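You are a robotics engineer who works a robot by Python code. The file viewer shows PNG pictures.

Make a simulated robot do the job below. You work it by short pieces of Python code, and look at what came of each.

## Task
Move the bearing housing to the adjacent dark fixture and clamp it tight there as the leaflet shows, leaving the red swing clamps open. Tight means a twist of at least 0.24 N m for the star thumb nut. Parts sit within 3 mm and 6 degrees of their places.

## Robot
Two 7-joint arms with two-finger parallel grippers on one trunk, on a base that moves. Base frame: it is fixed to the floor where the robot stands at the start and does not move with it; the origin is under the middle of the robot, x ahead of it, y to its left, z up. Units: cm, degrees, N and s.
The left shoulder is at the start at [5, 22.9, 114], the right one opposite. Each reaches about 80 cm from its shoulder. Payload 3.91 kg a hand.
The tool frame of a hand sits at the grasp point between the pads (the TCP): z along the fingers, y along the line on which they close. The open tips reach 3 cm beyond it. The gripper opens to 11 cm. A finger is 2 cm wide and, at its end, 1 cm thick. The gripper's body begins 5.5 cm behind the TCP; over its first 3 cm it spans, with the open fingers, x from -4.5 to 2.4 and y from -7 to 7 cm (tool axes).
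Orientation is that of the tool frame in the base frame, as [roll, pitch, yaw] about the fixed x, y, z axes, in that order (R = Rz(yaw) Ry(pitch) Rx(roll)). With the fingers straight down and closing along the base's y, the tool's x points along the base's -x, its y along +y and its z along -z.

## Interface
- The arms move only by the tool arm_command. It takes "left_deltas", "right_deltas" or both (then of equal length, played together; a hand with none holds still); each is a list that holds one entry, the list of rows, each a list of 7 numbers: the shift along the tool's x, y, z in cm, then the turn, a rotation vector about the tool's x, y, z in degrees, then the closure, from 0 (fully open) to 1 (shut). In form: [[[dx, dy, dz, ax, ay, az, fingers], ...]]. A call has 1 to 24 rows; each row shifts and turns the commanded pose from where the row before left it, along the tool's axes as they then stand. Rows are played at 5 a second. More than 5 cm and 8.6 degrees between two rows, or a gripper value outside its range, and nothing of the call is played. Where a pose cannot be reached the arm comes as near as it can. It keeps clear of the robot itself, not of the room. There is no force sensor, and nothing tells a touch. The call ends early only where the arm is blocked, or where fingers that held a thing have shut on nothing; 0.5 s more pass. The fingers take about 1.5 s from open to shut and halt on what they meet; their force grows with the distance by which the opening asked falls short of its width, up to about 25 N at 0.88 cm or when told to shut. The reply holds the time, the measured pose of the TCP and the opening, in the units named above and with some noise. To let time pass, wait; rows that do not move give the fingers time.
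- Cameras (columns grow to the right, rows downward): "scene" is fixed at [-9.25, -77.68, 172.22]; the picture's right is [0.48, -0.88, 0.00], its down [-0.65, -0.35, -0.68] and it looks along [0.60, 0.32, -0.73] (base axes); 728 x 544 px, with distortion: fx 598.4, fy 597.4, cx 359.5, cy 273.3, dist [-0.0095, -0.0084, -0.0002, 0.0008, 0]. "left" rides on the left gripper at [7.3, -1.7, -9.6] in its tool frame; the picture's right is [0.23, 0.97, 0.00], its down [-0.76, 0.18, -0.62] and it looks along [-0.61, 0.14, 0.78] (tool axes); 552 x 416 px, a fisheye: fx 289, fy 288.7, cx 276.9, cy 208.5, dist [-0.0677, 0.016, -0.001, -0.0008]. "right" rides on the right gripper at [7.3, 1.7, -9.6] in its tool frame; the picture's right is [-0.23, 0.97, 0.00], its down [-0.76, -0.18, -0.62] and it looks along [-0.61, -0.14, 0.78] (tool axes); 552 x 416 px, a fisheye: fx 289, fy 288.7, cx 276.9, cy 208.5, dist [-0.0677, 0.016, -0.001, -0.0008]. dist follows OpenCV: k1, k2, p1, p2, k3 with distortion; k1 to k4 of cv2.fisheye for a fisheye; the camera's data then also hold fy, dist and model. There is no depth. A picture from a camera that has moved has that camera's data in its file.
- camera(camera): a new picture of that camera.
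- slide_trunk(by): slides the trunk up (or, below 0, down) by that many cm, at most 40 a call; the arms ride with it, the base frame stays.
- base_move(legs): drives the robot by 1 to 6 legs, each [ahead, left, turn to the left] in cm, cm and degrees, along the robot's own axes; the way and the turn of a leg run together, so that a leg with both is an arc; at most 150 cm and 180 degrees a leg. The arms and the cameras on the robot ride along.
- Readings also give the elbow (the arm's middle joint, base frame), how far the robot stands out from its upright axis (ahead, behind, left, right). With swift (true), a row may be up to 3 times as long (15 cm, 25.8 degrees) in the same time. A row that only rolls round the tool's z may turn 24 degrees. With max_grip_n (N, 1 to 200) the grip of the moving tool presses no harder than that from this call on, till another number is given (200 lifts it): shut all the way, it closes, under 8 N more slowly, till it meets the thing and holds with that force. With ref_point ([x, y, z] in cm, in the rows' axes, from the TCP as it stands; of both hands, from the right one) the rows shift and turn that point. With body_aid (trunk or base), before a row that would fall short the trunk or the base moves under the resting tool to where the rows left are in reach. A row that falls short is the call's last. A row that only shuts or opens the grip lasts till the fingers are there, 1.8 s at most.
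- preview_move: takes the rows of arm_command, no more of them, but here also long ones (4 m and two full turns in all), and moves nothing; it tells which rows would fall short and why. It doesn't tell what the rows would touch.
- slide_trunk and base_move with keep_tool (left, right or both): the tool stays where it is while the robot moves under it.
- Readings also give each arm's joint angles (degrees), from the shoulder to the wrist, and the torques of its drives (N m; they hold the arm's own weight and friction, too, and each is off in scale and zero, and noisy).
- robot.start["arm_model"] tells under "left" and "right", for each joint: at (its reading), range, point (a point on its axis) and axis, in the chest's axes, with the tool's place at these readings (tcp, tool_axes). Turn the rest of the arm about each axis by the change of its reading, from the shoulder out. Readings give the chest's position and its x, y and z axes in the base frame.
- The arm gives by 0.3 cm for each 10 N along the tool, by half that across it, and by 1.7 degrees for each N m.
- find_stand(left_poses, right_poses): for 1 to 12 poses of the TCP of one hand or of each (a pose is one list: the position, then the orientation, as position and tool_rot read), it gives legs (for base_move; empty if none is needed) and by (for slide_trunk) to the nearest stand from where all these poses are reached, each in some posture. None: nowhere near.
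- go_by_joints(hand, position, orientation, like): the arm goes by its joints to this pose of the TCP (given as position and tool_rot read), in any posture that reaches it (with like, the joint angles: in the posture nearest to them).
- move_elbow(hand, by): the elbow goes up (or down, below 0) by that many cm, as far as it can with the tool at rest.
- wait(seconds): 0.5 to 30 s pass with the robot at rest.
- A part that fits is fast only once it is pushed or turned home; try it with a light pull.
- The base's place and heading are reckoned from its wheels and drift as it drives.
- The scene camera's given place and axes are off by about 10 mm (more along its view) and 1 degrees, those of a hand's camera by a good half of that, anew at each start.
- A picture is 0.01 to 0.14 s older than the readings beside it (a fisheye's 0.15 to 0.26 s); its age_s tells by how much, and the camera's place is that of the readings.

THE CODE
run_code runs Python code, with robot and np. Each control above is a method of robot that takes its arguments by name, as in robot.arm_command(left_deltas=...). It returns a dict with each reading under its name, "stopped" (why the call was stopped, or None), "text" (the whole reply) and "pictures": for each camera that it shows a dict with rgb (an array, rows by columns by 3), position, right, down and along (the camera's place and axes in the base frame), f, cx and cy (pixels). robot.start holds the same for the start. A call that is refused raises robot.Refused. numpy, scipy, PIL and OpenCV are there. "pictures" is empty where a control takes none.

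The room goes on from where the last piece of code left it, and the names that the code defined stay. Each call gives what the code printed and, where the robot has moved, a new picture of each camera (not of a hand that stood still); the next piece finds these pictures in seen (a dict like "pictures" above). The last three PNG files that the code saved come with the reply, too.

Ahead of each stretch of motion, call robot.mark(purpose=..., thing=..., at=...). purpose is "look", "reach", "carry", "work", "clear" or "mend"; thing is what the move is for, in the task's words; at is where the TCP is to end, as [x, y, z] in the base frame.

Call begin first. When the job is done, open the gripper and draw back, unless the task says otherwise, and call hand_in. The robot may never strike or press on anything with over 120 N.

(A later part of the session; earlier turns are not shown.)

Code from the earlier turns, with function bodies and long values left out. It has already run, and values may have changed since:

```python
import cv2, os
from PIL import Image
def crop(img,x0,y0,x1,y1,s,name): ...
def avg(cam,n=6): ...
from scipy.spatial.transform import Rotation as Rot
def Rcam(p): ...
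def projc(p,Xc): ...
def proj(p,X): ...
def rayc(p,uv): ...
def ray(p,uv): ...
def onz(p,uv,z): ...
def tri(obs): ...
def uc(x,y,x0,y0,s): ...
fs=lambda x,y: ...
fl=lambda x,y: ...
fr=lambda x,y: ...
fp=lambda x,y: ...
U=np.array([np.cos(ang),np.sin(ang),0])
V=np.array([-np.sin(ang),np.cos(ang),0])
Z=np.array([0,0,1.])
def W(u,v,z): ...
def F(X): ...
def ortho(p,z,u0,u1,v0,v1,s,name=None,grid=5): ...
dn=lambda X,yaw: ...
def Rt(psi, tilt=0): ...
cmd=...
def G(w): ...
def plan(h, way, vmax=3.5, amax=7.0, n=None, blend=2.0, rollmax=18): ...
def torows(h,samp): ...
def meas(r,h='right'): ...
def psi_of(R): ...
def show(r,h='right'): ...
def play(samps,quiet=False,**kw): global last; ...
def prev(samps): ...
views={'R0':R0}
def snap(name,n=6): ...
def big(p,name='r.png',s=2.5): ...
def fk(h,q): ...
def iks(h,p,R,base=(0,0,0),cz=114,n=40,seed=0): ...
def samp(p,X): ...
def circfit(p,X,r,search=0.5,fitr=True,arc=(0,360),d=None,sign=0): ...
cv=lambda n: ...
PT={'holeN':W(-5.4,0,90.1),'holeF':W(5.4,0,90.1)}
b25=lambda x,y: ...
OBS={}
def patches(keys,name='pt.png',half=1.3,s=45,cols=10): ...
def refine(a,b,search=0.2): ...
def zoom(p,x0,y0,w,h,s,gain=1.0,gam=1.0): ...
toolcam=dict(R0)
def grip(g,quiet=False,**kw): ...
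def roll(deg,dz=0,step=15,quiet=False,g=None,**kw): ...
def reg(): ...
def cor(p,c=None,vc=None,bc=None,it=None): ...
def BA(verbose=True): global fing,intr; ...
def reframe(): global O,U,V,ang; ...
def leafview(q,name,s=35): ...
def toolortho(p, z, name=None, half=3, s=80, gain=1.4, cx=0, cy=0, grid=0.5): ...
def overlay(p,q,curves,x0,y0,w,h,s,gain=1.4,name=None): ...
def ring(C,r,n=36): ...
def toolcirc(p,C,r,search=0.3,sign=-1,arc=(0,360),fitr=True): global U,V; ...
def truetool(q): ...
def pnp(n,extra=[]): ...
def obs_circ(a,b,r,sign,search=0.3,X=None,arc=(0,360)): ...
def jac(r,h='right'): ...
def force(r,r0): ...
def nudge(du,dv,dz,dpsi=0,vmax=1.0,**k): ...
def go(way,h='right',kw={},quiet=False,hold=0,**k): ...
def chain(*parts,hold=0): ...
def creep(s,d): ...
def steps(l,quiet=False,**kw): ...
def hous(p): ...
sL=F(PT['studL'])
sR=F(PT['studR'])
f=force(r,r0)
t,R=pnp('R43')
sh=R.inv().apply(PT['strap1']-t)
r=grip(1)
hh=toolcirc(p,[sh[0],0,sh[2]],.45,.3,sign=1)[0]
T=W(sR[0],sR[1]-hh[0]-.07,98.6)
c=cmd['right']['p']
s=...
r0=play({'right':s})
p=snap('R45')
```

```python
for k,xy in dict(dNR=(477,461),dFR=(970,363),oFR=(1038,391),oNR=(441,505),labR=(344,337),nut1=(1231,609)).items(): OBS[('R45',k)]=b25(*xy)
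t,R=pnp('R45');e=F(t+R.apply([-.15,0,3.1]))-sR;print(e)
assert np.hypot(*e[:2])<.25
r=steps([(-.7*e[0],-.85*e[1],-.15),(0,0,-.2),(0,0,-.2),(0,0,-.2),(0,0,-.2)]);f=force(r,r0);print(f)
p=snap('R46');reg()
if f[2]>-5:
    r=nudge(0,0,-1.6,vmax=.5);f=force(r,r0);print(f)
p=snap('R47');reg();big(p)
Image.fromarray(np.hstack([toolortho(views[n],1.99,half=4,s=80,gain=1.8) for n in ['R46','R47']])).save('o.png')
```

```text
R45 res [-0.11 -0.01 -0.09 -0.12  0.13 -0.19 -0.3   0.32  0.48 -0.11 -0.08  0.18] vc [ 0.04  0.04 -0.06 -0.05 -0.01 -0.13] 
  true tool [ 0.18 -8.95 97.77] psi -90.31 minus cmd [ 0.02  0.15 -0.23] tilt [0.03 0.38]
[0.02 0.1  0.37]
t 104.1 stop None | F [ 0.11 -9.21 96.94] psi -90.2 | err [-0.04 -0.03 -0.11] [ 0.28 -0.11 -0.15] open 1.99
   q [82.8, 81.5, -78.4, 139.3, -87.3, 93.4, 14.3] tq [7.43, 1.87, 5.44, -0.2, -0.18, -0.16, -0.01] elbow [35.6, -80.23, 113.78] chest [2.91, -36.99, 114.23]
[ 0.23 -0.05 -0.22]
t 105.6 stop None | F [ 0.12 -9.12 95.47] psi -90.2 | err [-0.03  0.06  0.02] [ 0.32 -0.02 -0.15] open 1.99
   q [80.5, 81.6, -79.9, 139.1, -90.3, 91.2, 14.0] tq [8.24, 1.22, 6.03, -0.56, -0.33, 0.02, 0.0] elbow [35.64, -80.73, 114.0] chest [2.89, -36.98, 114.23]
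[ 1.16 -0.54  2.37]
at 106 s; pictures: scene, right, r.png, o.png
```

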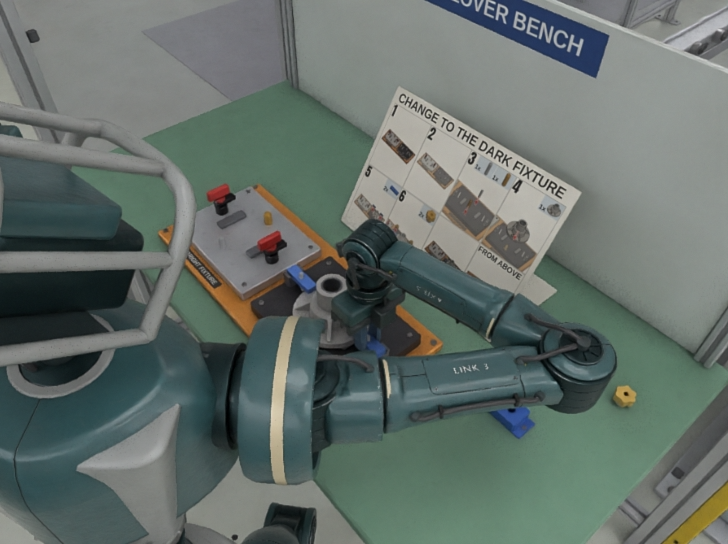

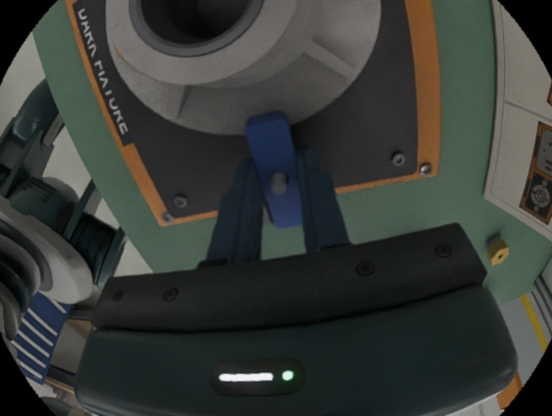

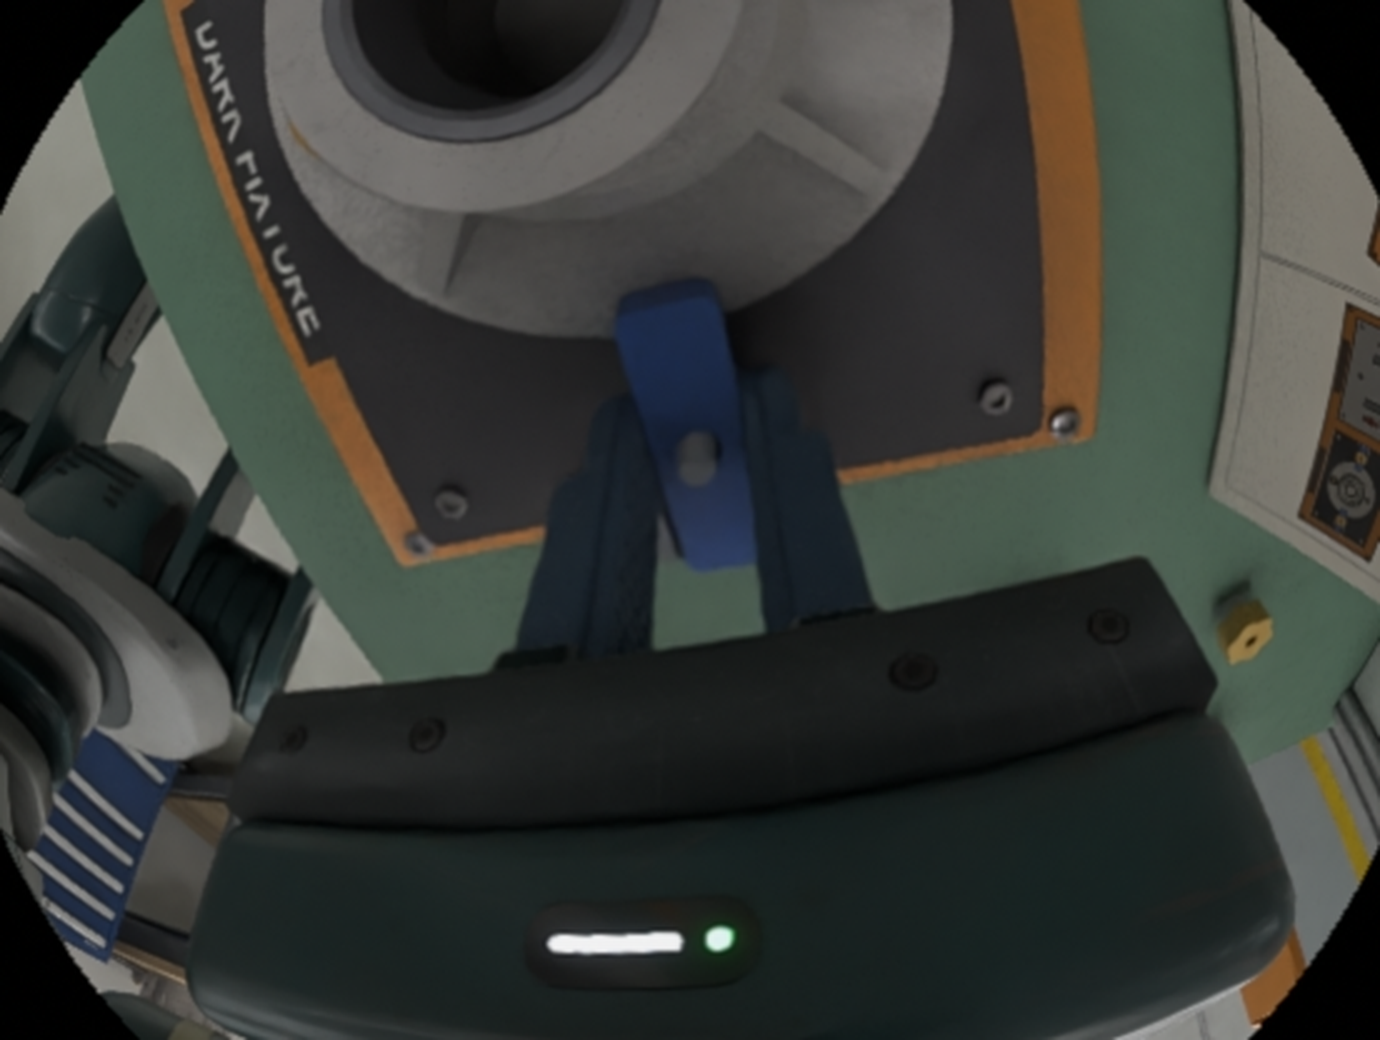

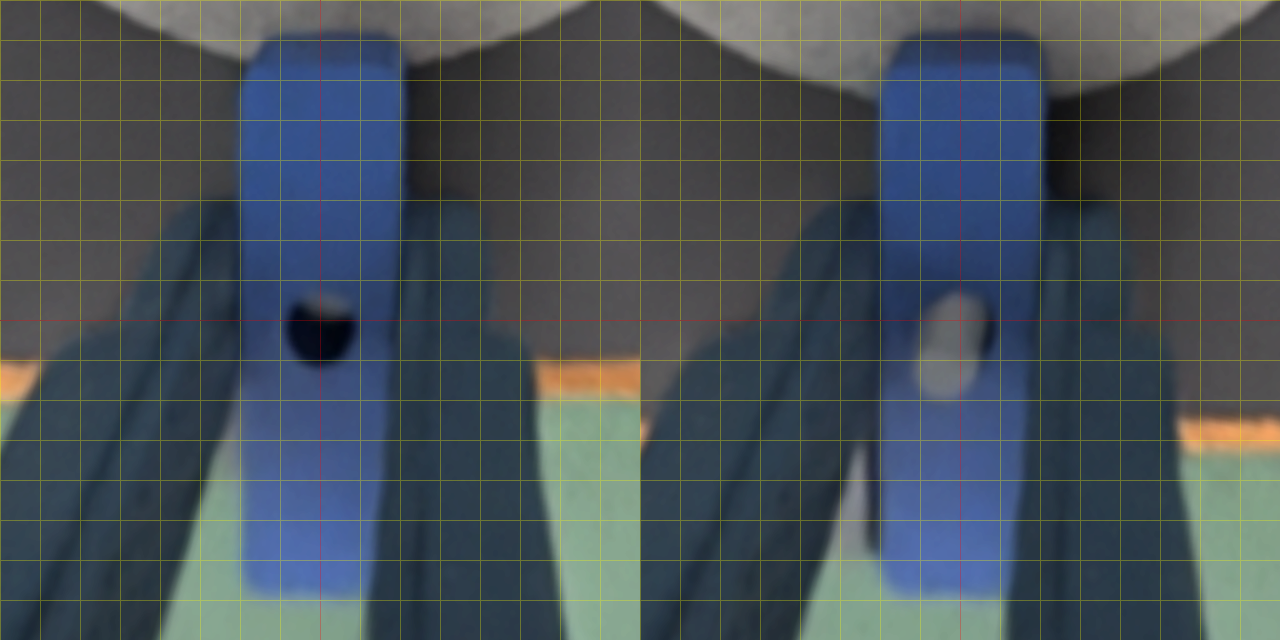

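```python
r=steps([(0,0,-.25),(0,0,-.2),(0,0,-.12)]);f=force(r,r0);print(f)
assert f[2]<-3
robot.mark(purpose='clear',thing='second blue strap clamp',at=list(cmd['right']['p']+6*Z))
c=cmd['right'];play({'right':[(c['p']+.2*Z,c['R'],G(3.8))]*3},quiet=True);snap('R48');reg()
n1=F(PT['nut1']);T=W(n1[0]-.15,n1[1]-.15,90.3);robot.mark(purpose='reach',thing='star thumb nut',at=list(T))
c=cmd['right']['p']
s=chain(([(c+4.5*Z,None,None),(W(3,-14,102),Rt(-75),G(5)),(W(18,-29,99),Rt(-18),None),(T+4*Z,Rt(-4),None),(T+.6*Z,None,G(4.6))],dict(blend=1.5,amax=8,vmax=4)))
s=creep(s,[-.4,-.2,0,0]);print(len(s));prev({'right':s});rf=play({'right':s})
p=snap('R49');reg();big(p);obs_circ('R49','nut1',.42,1,.4);t,R=pnp('R49');sh=R.inv().apply(PT['nut1']-t);print('hole in tool',sh)
Image.fromarray(np.hstack([toolortho(views['R48'],1.99,half=4,s=80,gain=1.8),toolortho(p,sh[2],half=4,s=80,gain=1.5)])).save('o.png')
```

```text
t 106.5 stop None | F [ 0.24 -9.06 95.16] psi -90.2 | err [0.09 0.12 0.28] [ 0.11 -0.26 -0.15] open 1.99
   q [80.1, 81.5, -80.0, 139.1, -90.9, 91.1, 14.1] tq [3.41, 0.93, 2.24, -0.42, -0.29, -0.43, -0.07] elbow [35.59, -80.35, 113.4] chest [2.76, -36.84, 114.23]
[  0.42   1.62 -16.04]
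19
every row is in reach
t 111.1 stop None | F [ 24.15 -28.54  89.85] psi -4.1 | err [-0.   -0.02 -0.45] [ 0.27 -0.35 -0.05] open 4.66
   q [81.7, 98.0, -92.1, 90.3, -88.7, 79.3, -137.4] tq [5.46, 2.52, 7.35, 0.12, -0.09, -0.05, 0.06] elbow [28.12, -84.82, 114.26] chest [2.74, -36.93, 114.09]
R49 nut1 [ 24.28 -28.55  88.53] 0.41 4.7
R49 res [ 0.07 -0.01] vc [ 0.08  0.13 -0.01  0.03 -0.02  0.13] 
  true tool [ 24.49 -28.42  89.93] psi -3.98 minus cmd [ 0.34  0.1  -0.37] tilt [0.18 0.3 ]
hole in tool [0.19 0.03 1.4 ]
at 111 s; pictures: scene, right, r.png, o.png
```

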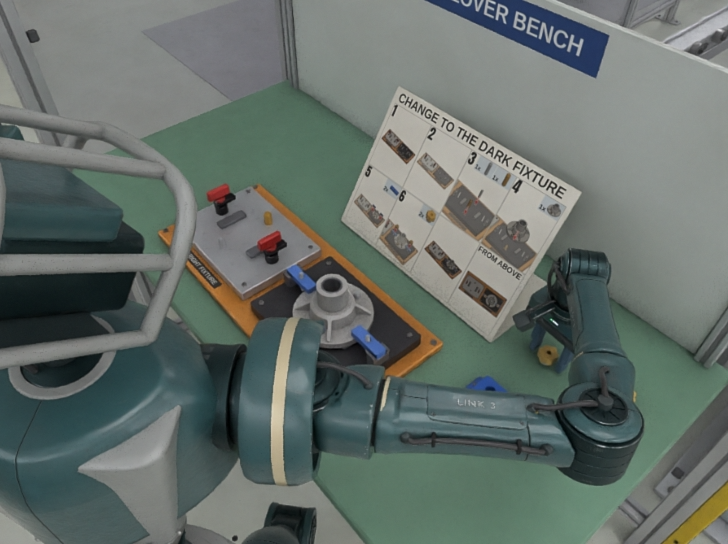

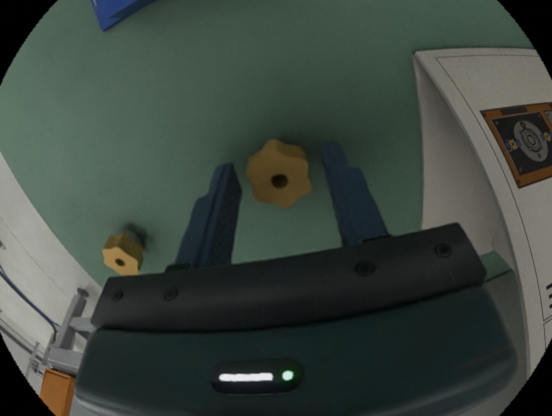

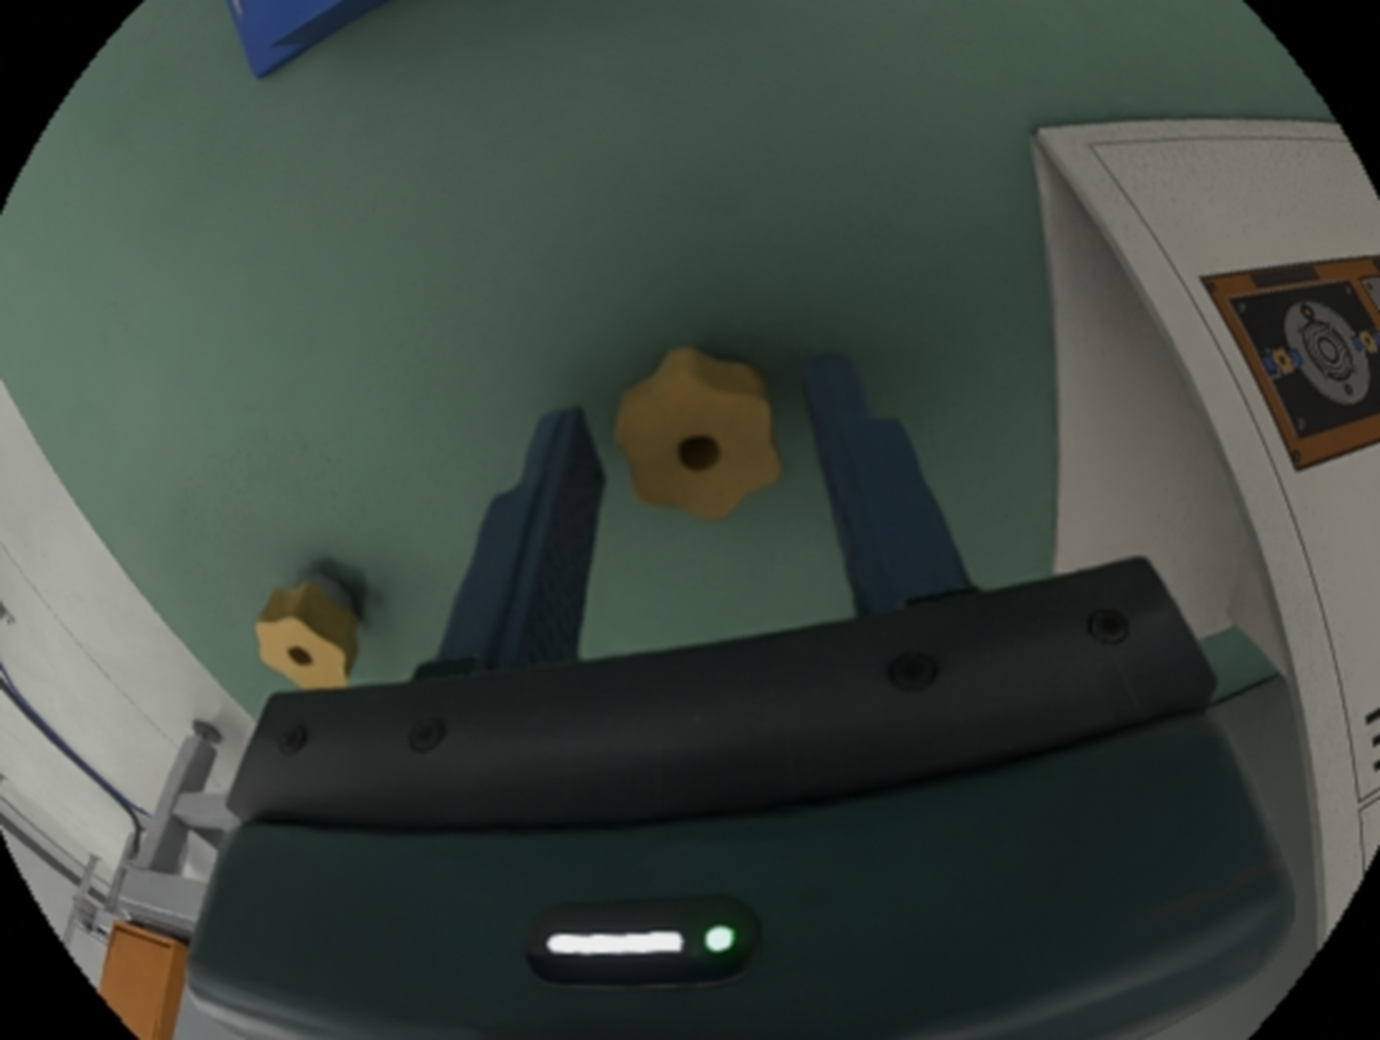

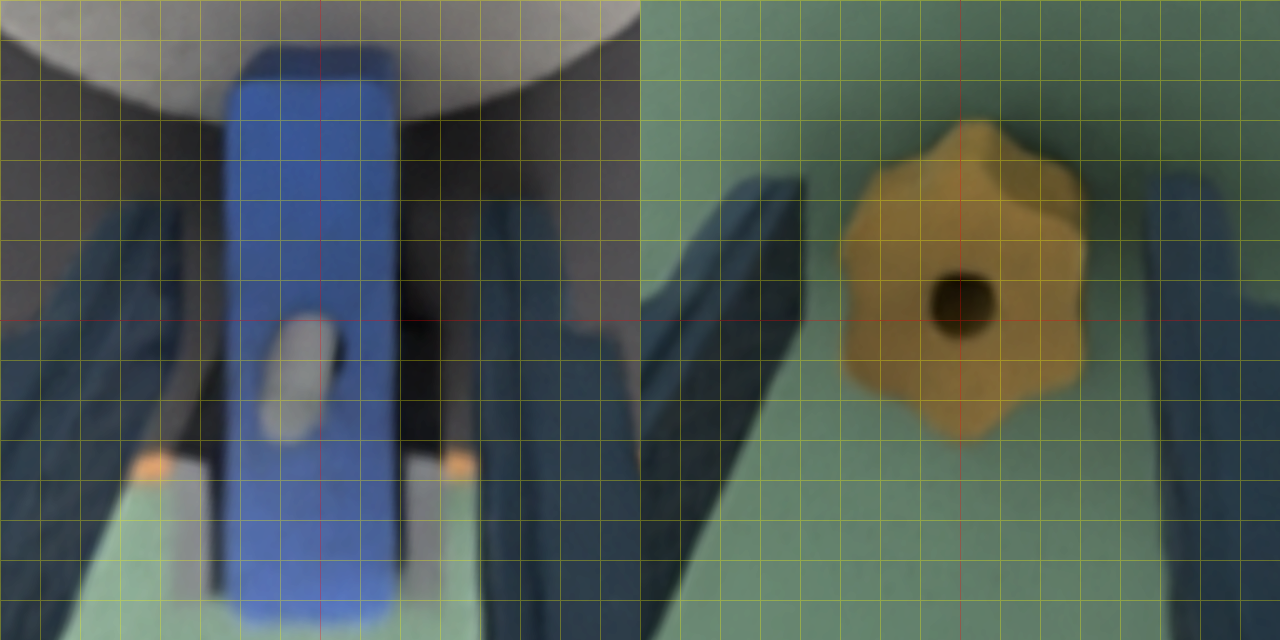

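```python
obs_circ('R49','nut2',.42,1,.4);t,R=pnp('R49');sh=R.inv().apply(PT['nut1']-t);print('hole in tool',sh)
c=cmd['right'];P_=c['p']+c['R'].apply([sh[0]*.7,0,0])
play({'right':[(P_,c['R'],G(4.2)),(P_,c['R'],G(3.8)),(P_,c['R'],G(3.8))]})
p=snap('R50');reg();obs_circ('R50','nut1',.42,1,.4);obs_circ('R50','nut2',.42,1,.4);t,R=pnp('R50');sh=R.inv().apply(PT['nut1']-t);print('hole in tool',sh)
if abs(sh[0])<.1:
    r=grip(1)
p=snap('R51');reg();print(toolcirc(p,sh,.42,.3,sign=1));toolortho(p,sh[2],'o.png',half=4,s=80,gain=1.5);
```

```text
R49 nut2 [ 27.39 -41.63  88.49] 0.4 6.7
R49 res [ 0.05  0.04  0.05 -0.08] vc [ 0.11  0.11 -0.06  0.05 -0.02  0.09] 
  true tool [ 24.53 -28.43  89.88] psi -4.02 minus cmd [ 0.37  0.09 -0.42] tilt [0.18 0.33]
hole in tool [0.23 0.04 1.34]
t 111.8 stop None | F [ 24.08 -28.56  90.02] psi -4.1 | err [ 0.08 -0.05 -0.28] [ 0.27 -0.35 -0.05] open 3.76
   q [81.7, 98.2, -92.0, 90.7, -88.8, 79.5, -137.2] tq [6.03, 2.03, 7.2, -0.22, -0.05, 0.03, -0.03] elbow [27.47, -84.55, 114.36] chest [2.75, -36.93, 114.09]
R50 nut1 [ 24.14 -28.47  88.53] 0.41 4.8
R50 nut2 [ 27.21 -41.77  88.49] 0.39 7.2
R50 res [-0.    0.13  0.12 -0.15] vc [ 0.2  -0.01 -0.06  0.06 -0.04  0.08] 
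  true tool [ 24.3  -28.41  89.97] psi -4.00 minus cmd [ 0.3   0.09 -0.33] tilt [0.1  0.42]
hole in tool [0.   0.04 1.43]
t 112.4 stop None | F [ 24.   -28.5   90.13] psi -4.1 | err [ 0.    0.01 -0.17] [ 0.27 -0.35 -0.05] open 2.86
   q [81.7, 98.3, -92.0, 91.0, -88.8, 79.5, -137.0] tq [5.55, 2.63, 7.38, -0.17, -0.06, 0.02, -0.02] elbow [27.76, -84.76, 114.46] chest [2.75, -36.93, 114.09]
(array([-0.04,  0.  ,  1.43]), np.float64(0.3985003219379338), np.float64(4.4305267333984375))
at 112 s; pictures: scene, right, o.png
```

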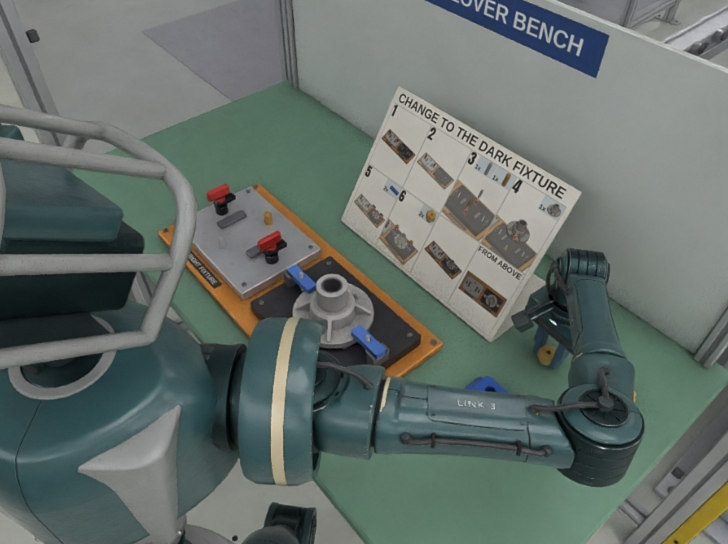

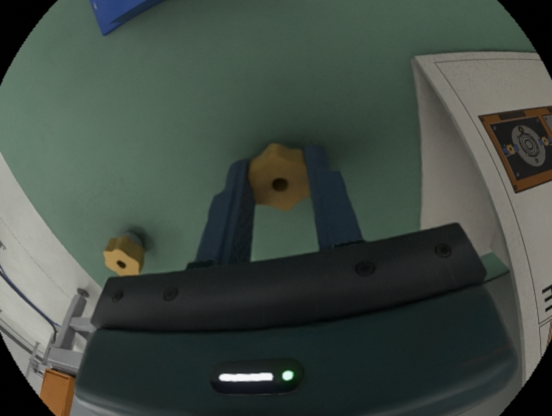

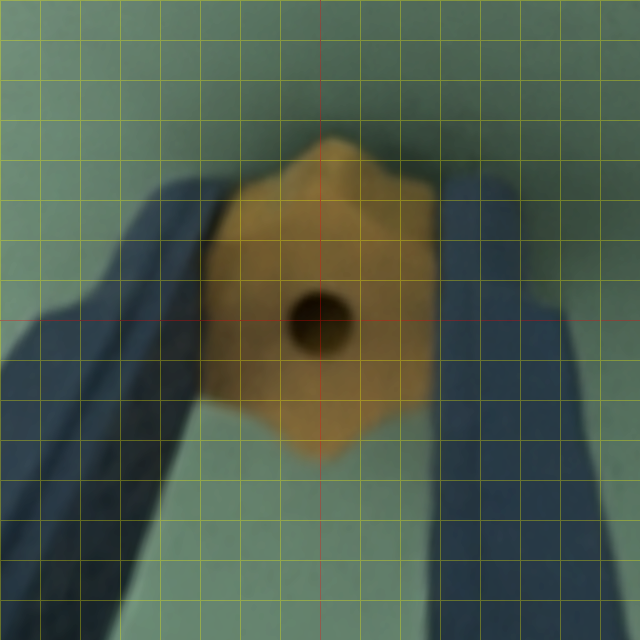

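```python
T=W(sL[0],sL[1]-.05,99.6);robot.mark(purpose='carry',thing='star thumb nut',at=list(T-1.5*Z))
c=cmd['right']['p']
s=creep(chain(([(c+3*Z,None,None),(W(20,-28.5,98),Rt(2),None),(W(11,-14,105.5),Rt(38),None),(W(2,7,106),Rt(82),None),(T,Rt(94),None)],dict(blend=1.5,amax=8,vmax=4))),[-.4,-.2,0,0])
print(len(s));prev({'right':s});r0=play({'right':s})
p=snap('R52');reg();big(p);print(toolcirc(p,[0,0,1.43],.42,.2,sign=1))
```

```text
21
every row is in reach
t 116.7 stop None | F [ 0.31  9.29 99.16] psi 93.9 | err [0.18 0.27 0.16] [ 0.22  0.03 -0.05] open 2.86
   q [88.7, 43.7, -80.9, 109.8, -88.1, 97.7, -161.4] tq [15.64, 0.81, 7.41, 0.36, -0.1, -0.05, -0.04] elbow [46.96, -63.77, 113.86] chest [2.75, -36.93, 114.05]
(array([-0.05, -0.  ,  1.43]), np.float64(0.4044215827844416), np.float64(4.596569538116455))
at 117 s; pictures: scene, right, r.png
```

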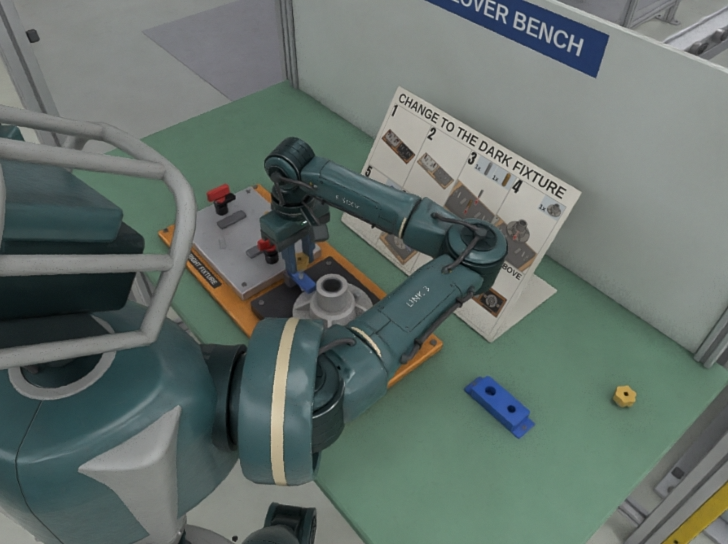

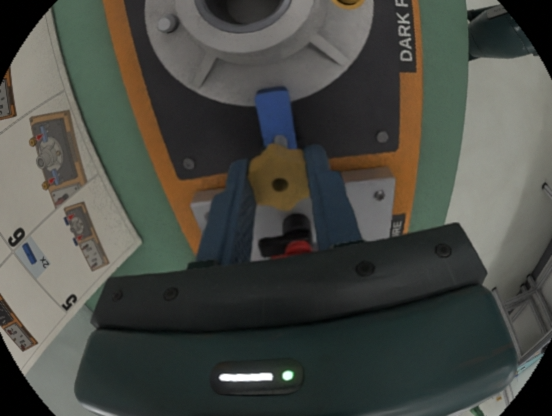

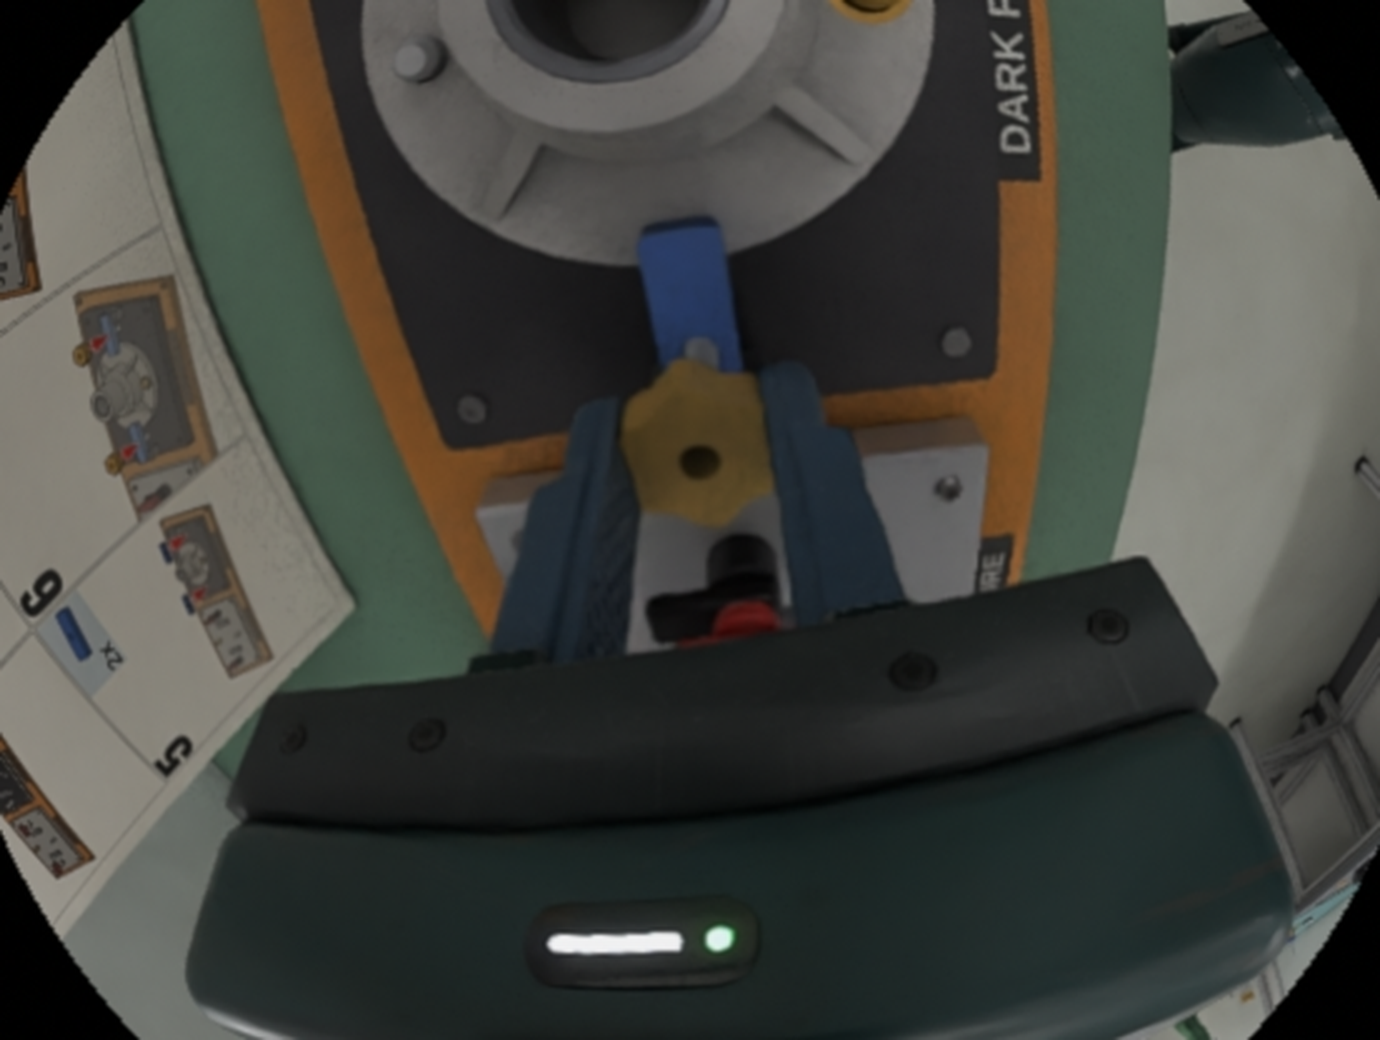

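```python
for k,xy in dict(dFL=(472,409),dNL=(956,343),bNR=(948,488),labL=(1040,180)).items(): OBS[('R52',k)]=b25(*xy)
t,R=pnp('R52');e=F(t+R.apply([-.05,0,3.98]))-sL;print(e)
print(F(onz(cv('R52'),b25(700,354),93.1)))
overlay(views['R52'],cv('R52'),[(ring(PT['studL']-1.19*Z,.4),(255,0,0)),(ring(PT['studL'],.33),(0,255,0))],245,110,70,60,12,1.5,'o.png');
```

```text
R52 res [ 0.13 -0.15 -0.14 -0.42  0.37  0.52 -0.3   0.23] vc [-0.03  0.15 -0.05  0.12 -0.    0.07] 
  true tool [ 0.25  9.37 99.  ] psi 93.94 minus cmd [ 0.12  0.35 -0.  ] tilt [-0.24  0.42]
[0.1  0.38 0.72]
[ 0.15  9.15 93.1 ]
at 117 s; pictures: o.png
```

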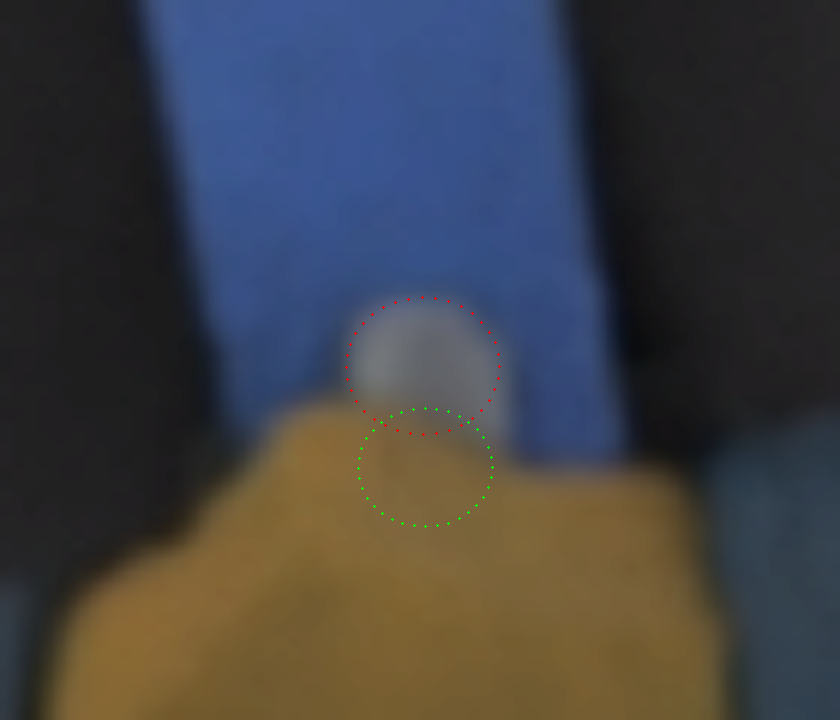

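```python
def track(n,ref,half=.9,sr=.7,s=30):
    qa,qb=cv(ref),cv(n)
    for (a,b),uv in list(OBS.items()):
        if a!=ref: continue
        u,v,z=F(onz(qa,uv,PT[b][2]))
        A=ortho(qa,z,u-half,u+half,v-half,v+half,s,grid=0);B=ortho(qb,z,u-half-sr,u+half+sr,v-half-sr,v+half+sr,s,grid=0)
        m=cv2.matchTemplate(B,A,cv2.TM_CCOEFF_NORMED);_,mx,_,(x,y)=cv2.minMaxLoc(m)
        if mx>.75 and 0<x<m.shape[1]-1 and 0<y<m.shape[0]-1:
            px=lambda a,b,c:.5*(a-c)/(a-2*b+c)
            dx=x+px(*m[y,x-1:x+2]);dy=y+px(*m[y-1:y+2,x])
            OBS[(n,b)]=proj(qb,W(u+sr-dy/s,v+sr-dx/s,z))[0]
    return pnp(n)
r=steps([(-.05,-.17,-.15),(-.03,-.12,-.15),(0,0,-.1),(0,0,0)]);print(force(r,r0))
p=snap('R53');reg();t,R=track('R53','R52');e=F(t+R.apply([-.05,0,3.98]))-sL;print(e)
```

```text
t 117.6 stop None | F [ 0.09  8.89 98.67] psi 93.9 | err [0.03 0.16 0.07] [ 0.22  0.03 -0.05] open 2.86
   q [88.2, 44.3, -81.0, 110.8, -88.4, 97.3, -161.0] tq [15.44, 0.28, 7.16, 0.04, -0.09, -0.03, 0.09] elbow [46.84, -64.05, 113.66] chest [2.75, -36.92, 114.05]
[ 0.02  0.08 -0.73]
R53 res [ 0.12 -0.06 -0.05 -0.61  0.25  0.6  -0.31  0.17] vc [-0.03 -0.01 -0.07  0.05 -0.02  0.21] 
  true tool [ 0.15  9.06 98.55] psi 94.12 minus cmd [ 0.09  0.34 -0.05] tilt [-0.33  0.39]
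[-0.01  0.07  0.28]
at 118 s; pictures: scene, right
```

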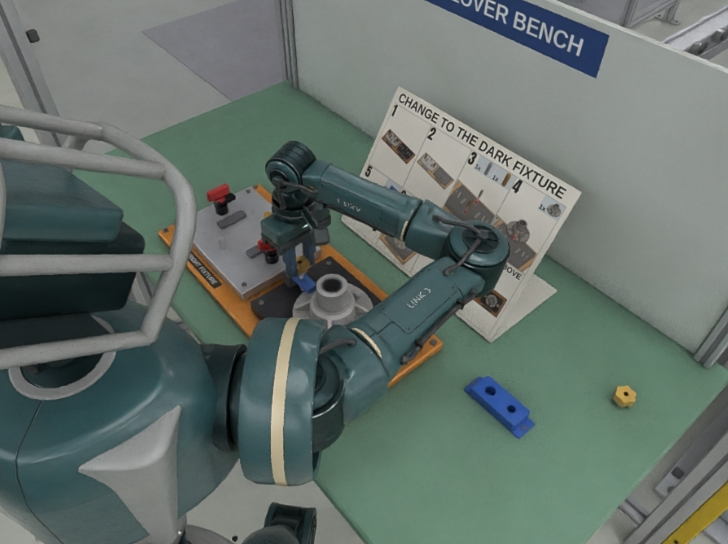

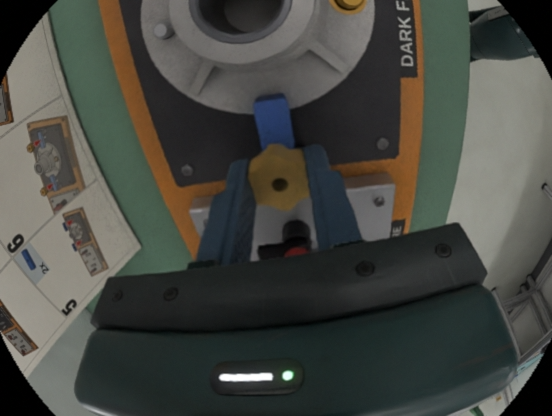

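```python
r=steps([(0,-.04,-.15),(0,0,-.15),(0,0,-.15),(0,0,-.1)]);f=force(r,r0);print(f)
while f[2]>-4 and cmd['right']['p'][2]>97.2:
    r=steps([(0,0,-.12),(0,0,-.1)]);f=force(r,r0);print(f)
p=snap('R54');reg();t,R=track('R54','R52');e=F(t+R.apply([-.05,0,3.98]))-sL;print(e);print(toolcirc(p,[0,0,1.43],.42,.2,sign=1))
```

```text
t 118.7 stop None | F [ 0.18  8.9  97.93] psi 93.9 | err [ 0.12  0.22 -0.12] [ 0.28  0.23 -0.05] open 2.86
   q [87.5, 44.4, -81.4, 110.7, -89.1, 96.7, -161.3] tq [15.6, 0.57, 7.17, -0.35, -0.47, -0.04, -0.01] elbow [46.6, -64.04, 113.2] chest [2.73, -36.93, 114.05]
[ 1.74  0.89 -1.11]
t 119.4 stop None | F [ 0.08  8.85 97.69] psi 93.9 | err [ 0.02  0.17 -0.14] [ 0.38  0.2  -0.05] open 2.86
   q [87.3, 44.6, -81.5, 111.0, -89.2, 96.5, -161.2] tq [16.21, 1.96, 7.86, -0.5, -0.52, 0.24, -0.01] elbow [46.86, -64.29, 112.8] chest [2.74, -36.89, 114.04]
[ 2.8  -0.53  1.36]
t 120.0 stop None | F [ 0.08  8.86 97.69] psi 93.9 | err [0.02 0.18 0.08] [ 0.38  0.2  -0.05] open 2.86
   q [87.2, 44.5, -81.5, 110.9, -89.3, 96.5, -161.2] tq [14.44, -0.05, 5.85, 0.08, -0.17, 0.0, 0.12] elbow [46.86, -64.29, 112.8] chest [2.71, -36.92, 114.06]
[ 0.27  0.15 -4.45]
R54 res [ 0.1  -0.29 -0.17 -0.36  0.43  0.6  -0.29  0.19] vc [-0.07  0.08 -0.06  0.11  0.03 -0.11] 
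  true tool [ 0.15  8.97 97.7 ] psi 93.90 minus cmd [0.09 0.28 0.09] tilt [-0.38  0.27]
[-0.02 -0.03 -0.57]
(array([-0.05, -0.  ,  1.43]), np.float64(0.3994662727652717), np.float64(4.582836151123047))
at 120 s; pictures: scene, right
```

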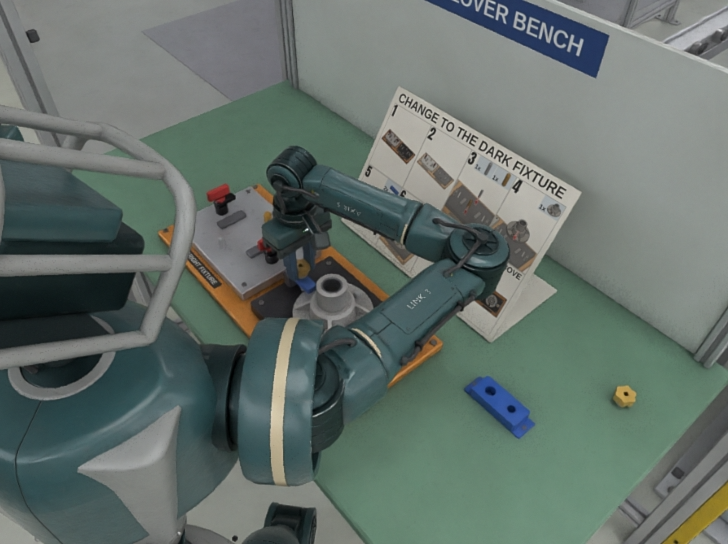

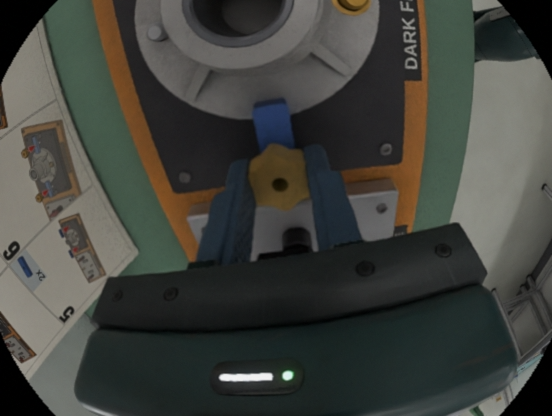

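```python
robot.mark(purpose='work',thing='star thumb nut',at=list(cmd['right']['p']-.5*Z))
r=roll(-150,dz=-.1,step=18);print(force(r,r0));snap('R55');reg()
if r['right_joint torques'][6]<.2 and r['right_opening']<2.95:
    r=roll(-150,dz=-.08,step=18);print(force(r,r0))
p=snap('R56');reg();big(p);print(toolcirc(p,[0,0,1.43],.42,.2,sign=1))
```

```text
t 122.6 stop None | F [-0.02  8.99 97.69] psi -56.0 | err [-0.07  0.3   0.18] [ 0.3  -0.44  0.05] open 2.86
   q [87.9, 44.2, -82.2, 111.1, -89.6, 96.2, -10.9] tq [12.23, 1.26, 4.34, -0.05, -0.06, 0.7, 0.12] elbow [46.7, -63.77, 113.27] chest [2.71, -36.91, 113.89]
[ 1.39 -3.39 -8.37]
t 124.9 stop None | F [ 0.04  8.91 97.61] psi 154.1 | err [-0.01  0.23  0.18] [ 0.12 -0.57  0.05] open 2.86
   q [87.1, 44.3, -81.4, 111.2, -90.1, 96.8, 139.1] tq [11.86, 0.99, 4.76, 1.17, 0.26, 0.17, 0.07] elbow [47.02, -64.33, 112.83] chest [2.74, -36.92, 113.92]
[-1.39 -1.86 -8.27]
(array([-0.04, -0.02,  1.43]), np.float64(0.4150798288139589), np.float64(4.963871002197266))
at 125 s; pictures: scene, right, r.png
```

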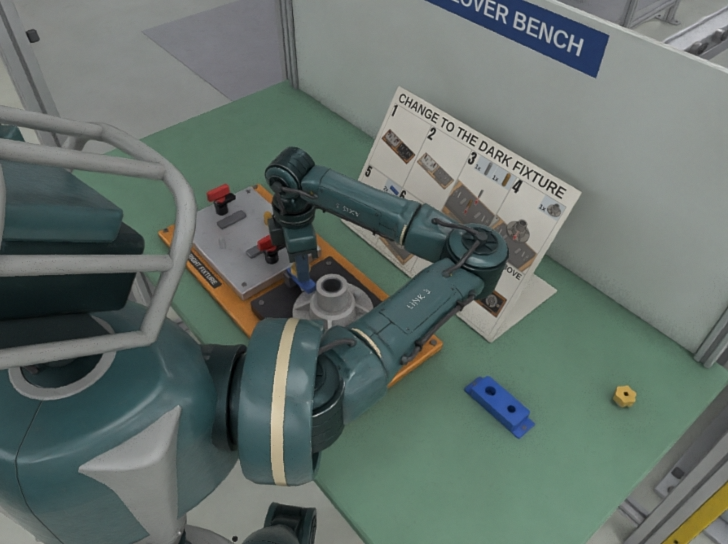

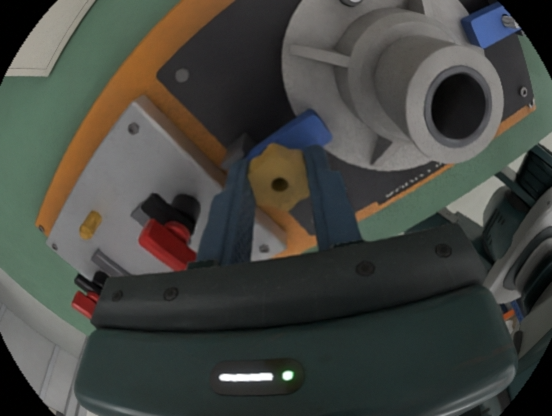

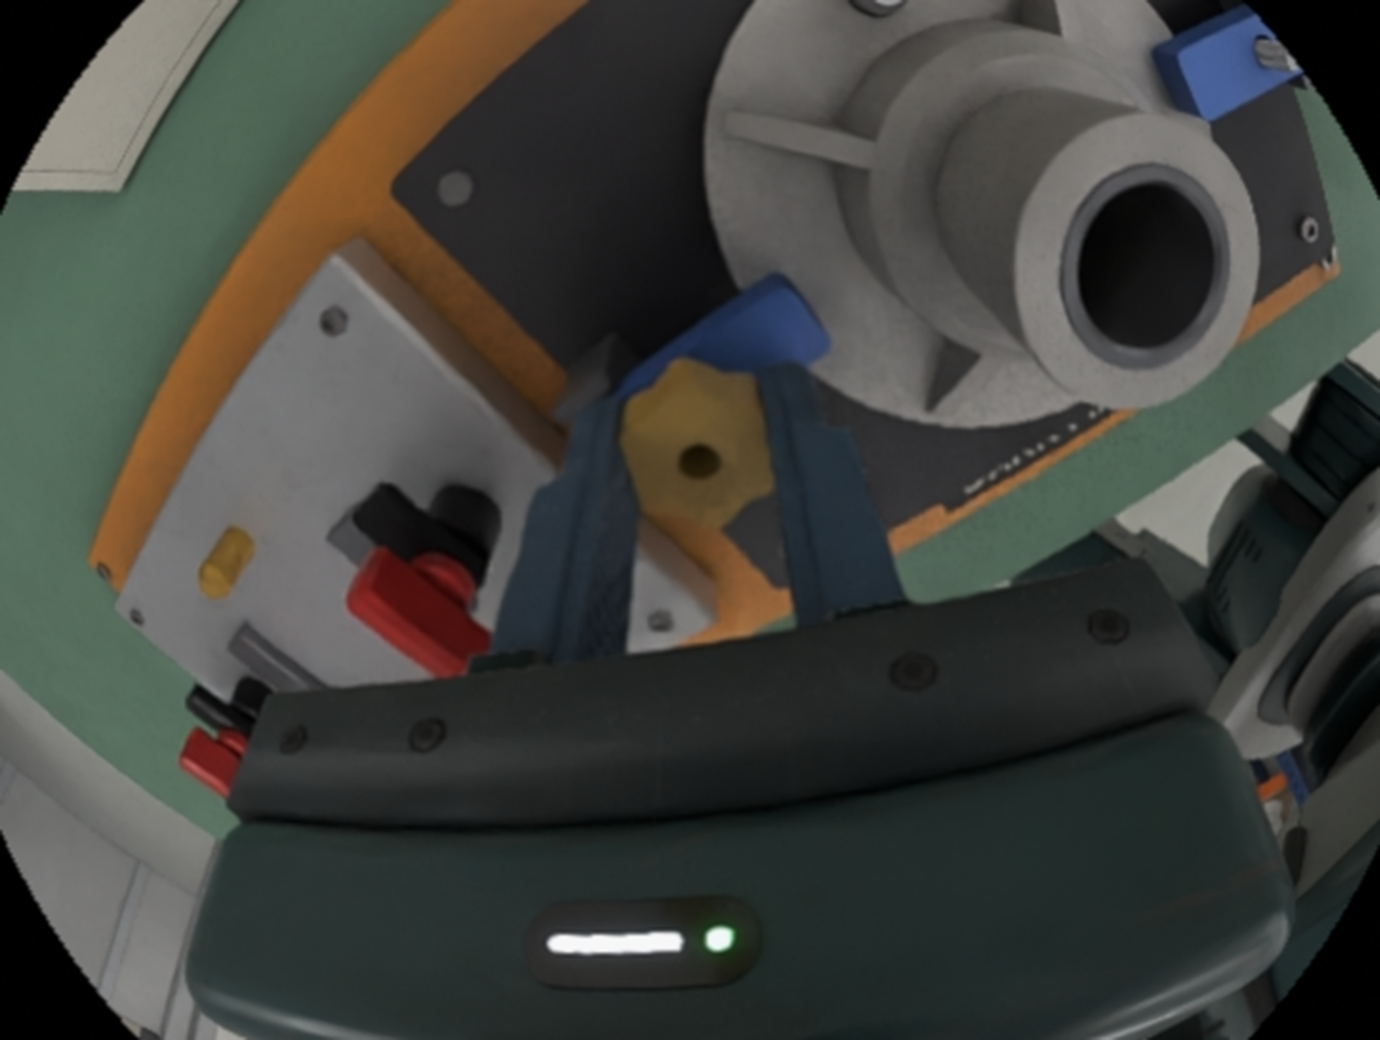

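```python
def rewind(deg=300,dz=0,dxy=(0,0),w=4.6):
    c=cmd['right'];P_=c['p']+dz*Z+dxy[0]*U+dxy[1]*V
    N=int(np.ceil(deg/23+1));wt=np.minimum(1,np.minimum(np.arange(1,N+1),np.arange(N,0,-1))/2.0);s=np.cumsum(wt)/wt.sum()
    rows=[(P_,c['R'],G(w))]*3+[(P_,c['R']*Rot.from_euler('z',-deg*x,degrees=True),G(w)) for x in s]
    return play({'right':rows},quiet=True)
def nutpose(n,ref,stud):
    t,R=track(n,ref);p=views[n]
    C=toolcirc(p,[-.05,0,1.43],.41,.3,sign=1)[0];uv=proj(cor(toolcam),C)[0];q=cv(n);r=ray(q,uv)
    d=PT[stud]-q['position'];k=(d[:2]@r[:2])/(r[:2]@r[:2]);X=q['position']+k*r
    print('  nut in tool',C,'nut top',F(X));return X
rewind(dz=.2,dxy=(0.03,.06))
rg=grip(1,max_grip_n=9);p=snap('R57');reg();print(force(rg,r0))
nutpose('R54','R52','studL');nutpose('R57','R52','studL')
toolortho(p,1.43,'o.png',half=4,s=80,gain=1.5);
```

```text
t 130.6 stop None | F [ 0.08  8.81 97.48] psi 93.9 | err [-0.    0.07 -0.15] [ 0.32  0.   -0.05] open 2.88
   q [86.5, 44.3, -80.8, 111.1, -90.0, 96.9, -161.0] tq [15.57, 0.27, 7.28, -0.09, -0.08, 0.06, -0.01] elbow [46.96, -64.33, 112.77] chest [2.73, -36.94, 113.86]
[ 0.18 -0.32 -0.22]
R54 res [ 0.1  -0.29 -0.17 -0.37  0.42  0.6  -0.29  0.2 ] vc [-0.07  0.08 -0.06  0.11  0.03 -0.11] 
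  true tool [ 0.15  8.97 97.7 ] psi 93.90 minus cmd [0.09 0.28 0.09] tilt [-0.38  0.27]
  nut in tool [-0.05 -0.    1.43] nut top [ 0.14  9.06 96.21]
R57 res [ 0.21 -0.11  0.05 -0.59  0.08  0.7  -0.3   0.17] vc [-0.01  0.12 -0.06  0.11 -0.01 -0.02] 
  true tool [ 0.15  9.02 97.42] psi 93.87 minus cmd [ 0.06  0.27 -0.21] tilt [-0.22  0.29]
  nut in tool [-0.12 -0.02  1.43] nut top [ 0.15  9.06 96.11]
at 131 s; pictures: scene, right, o.png
```

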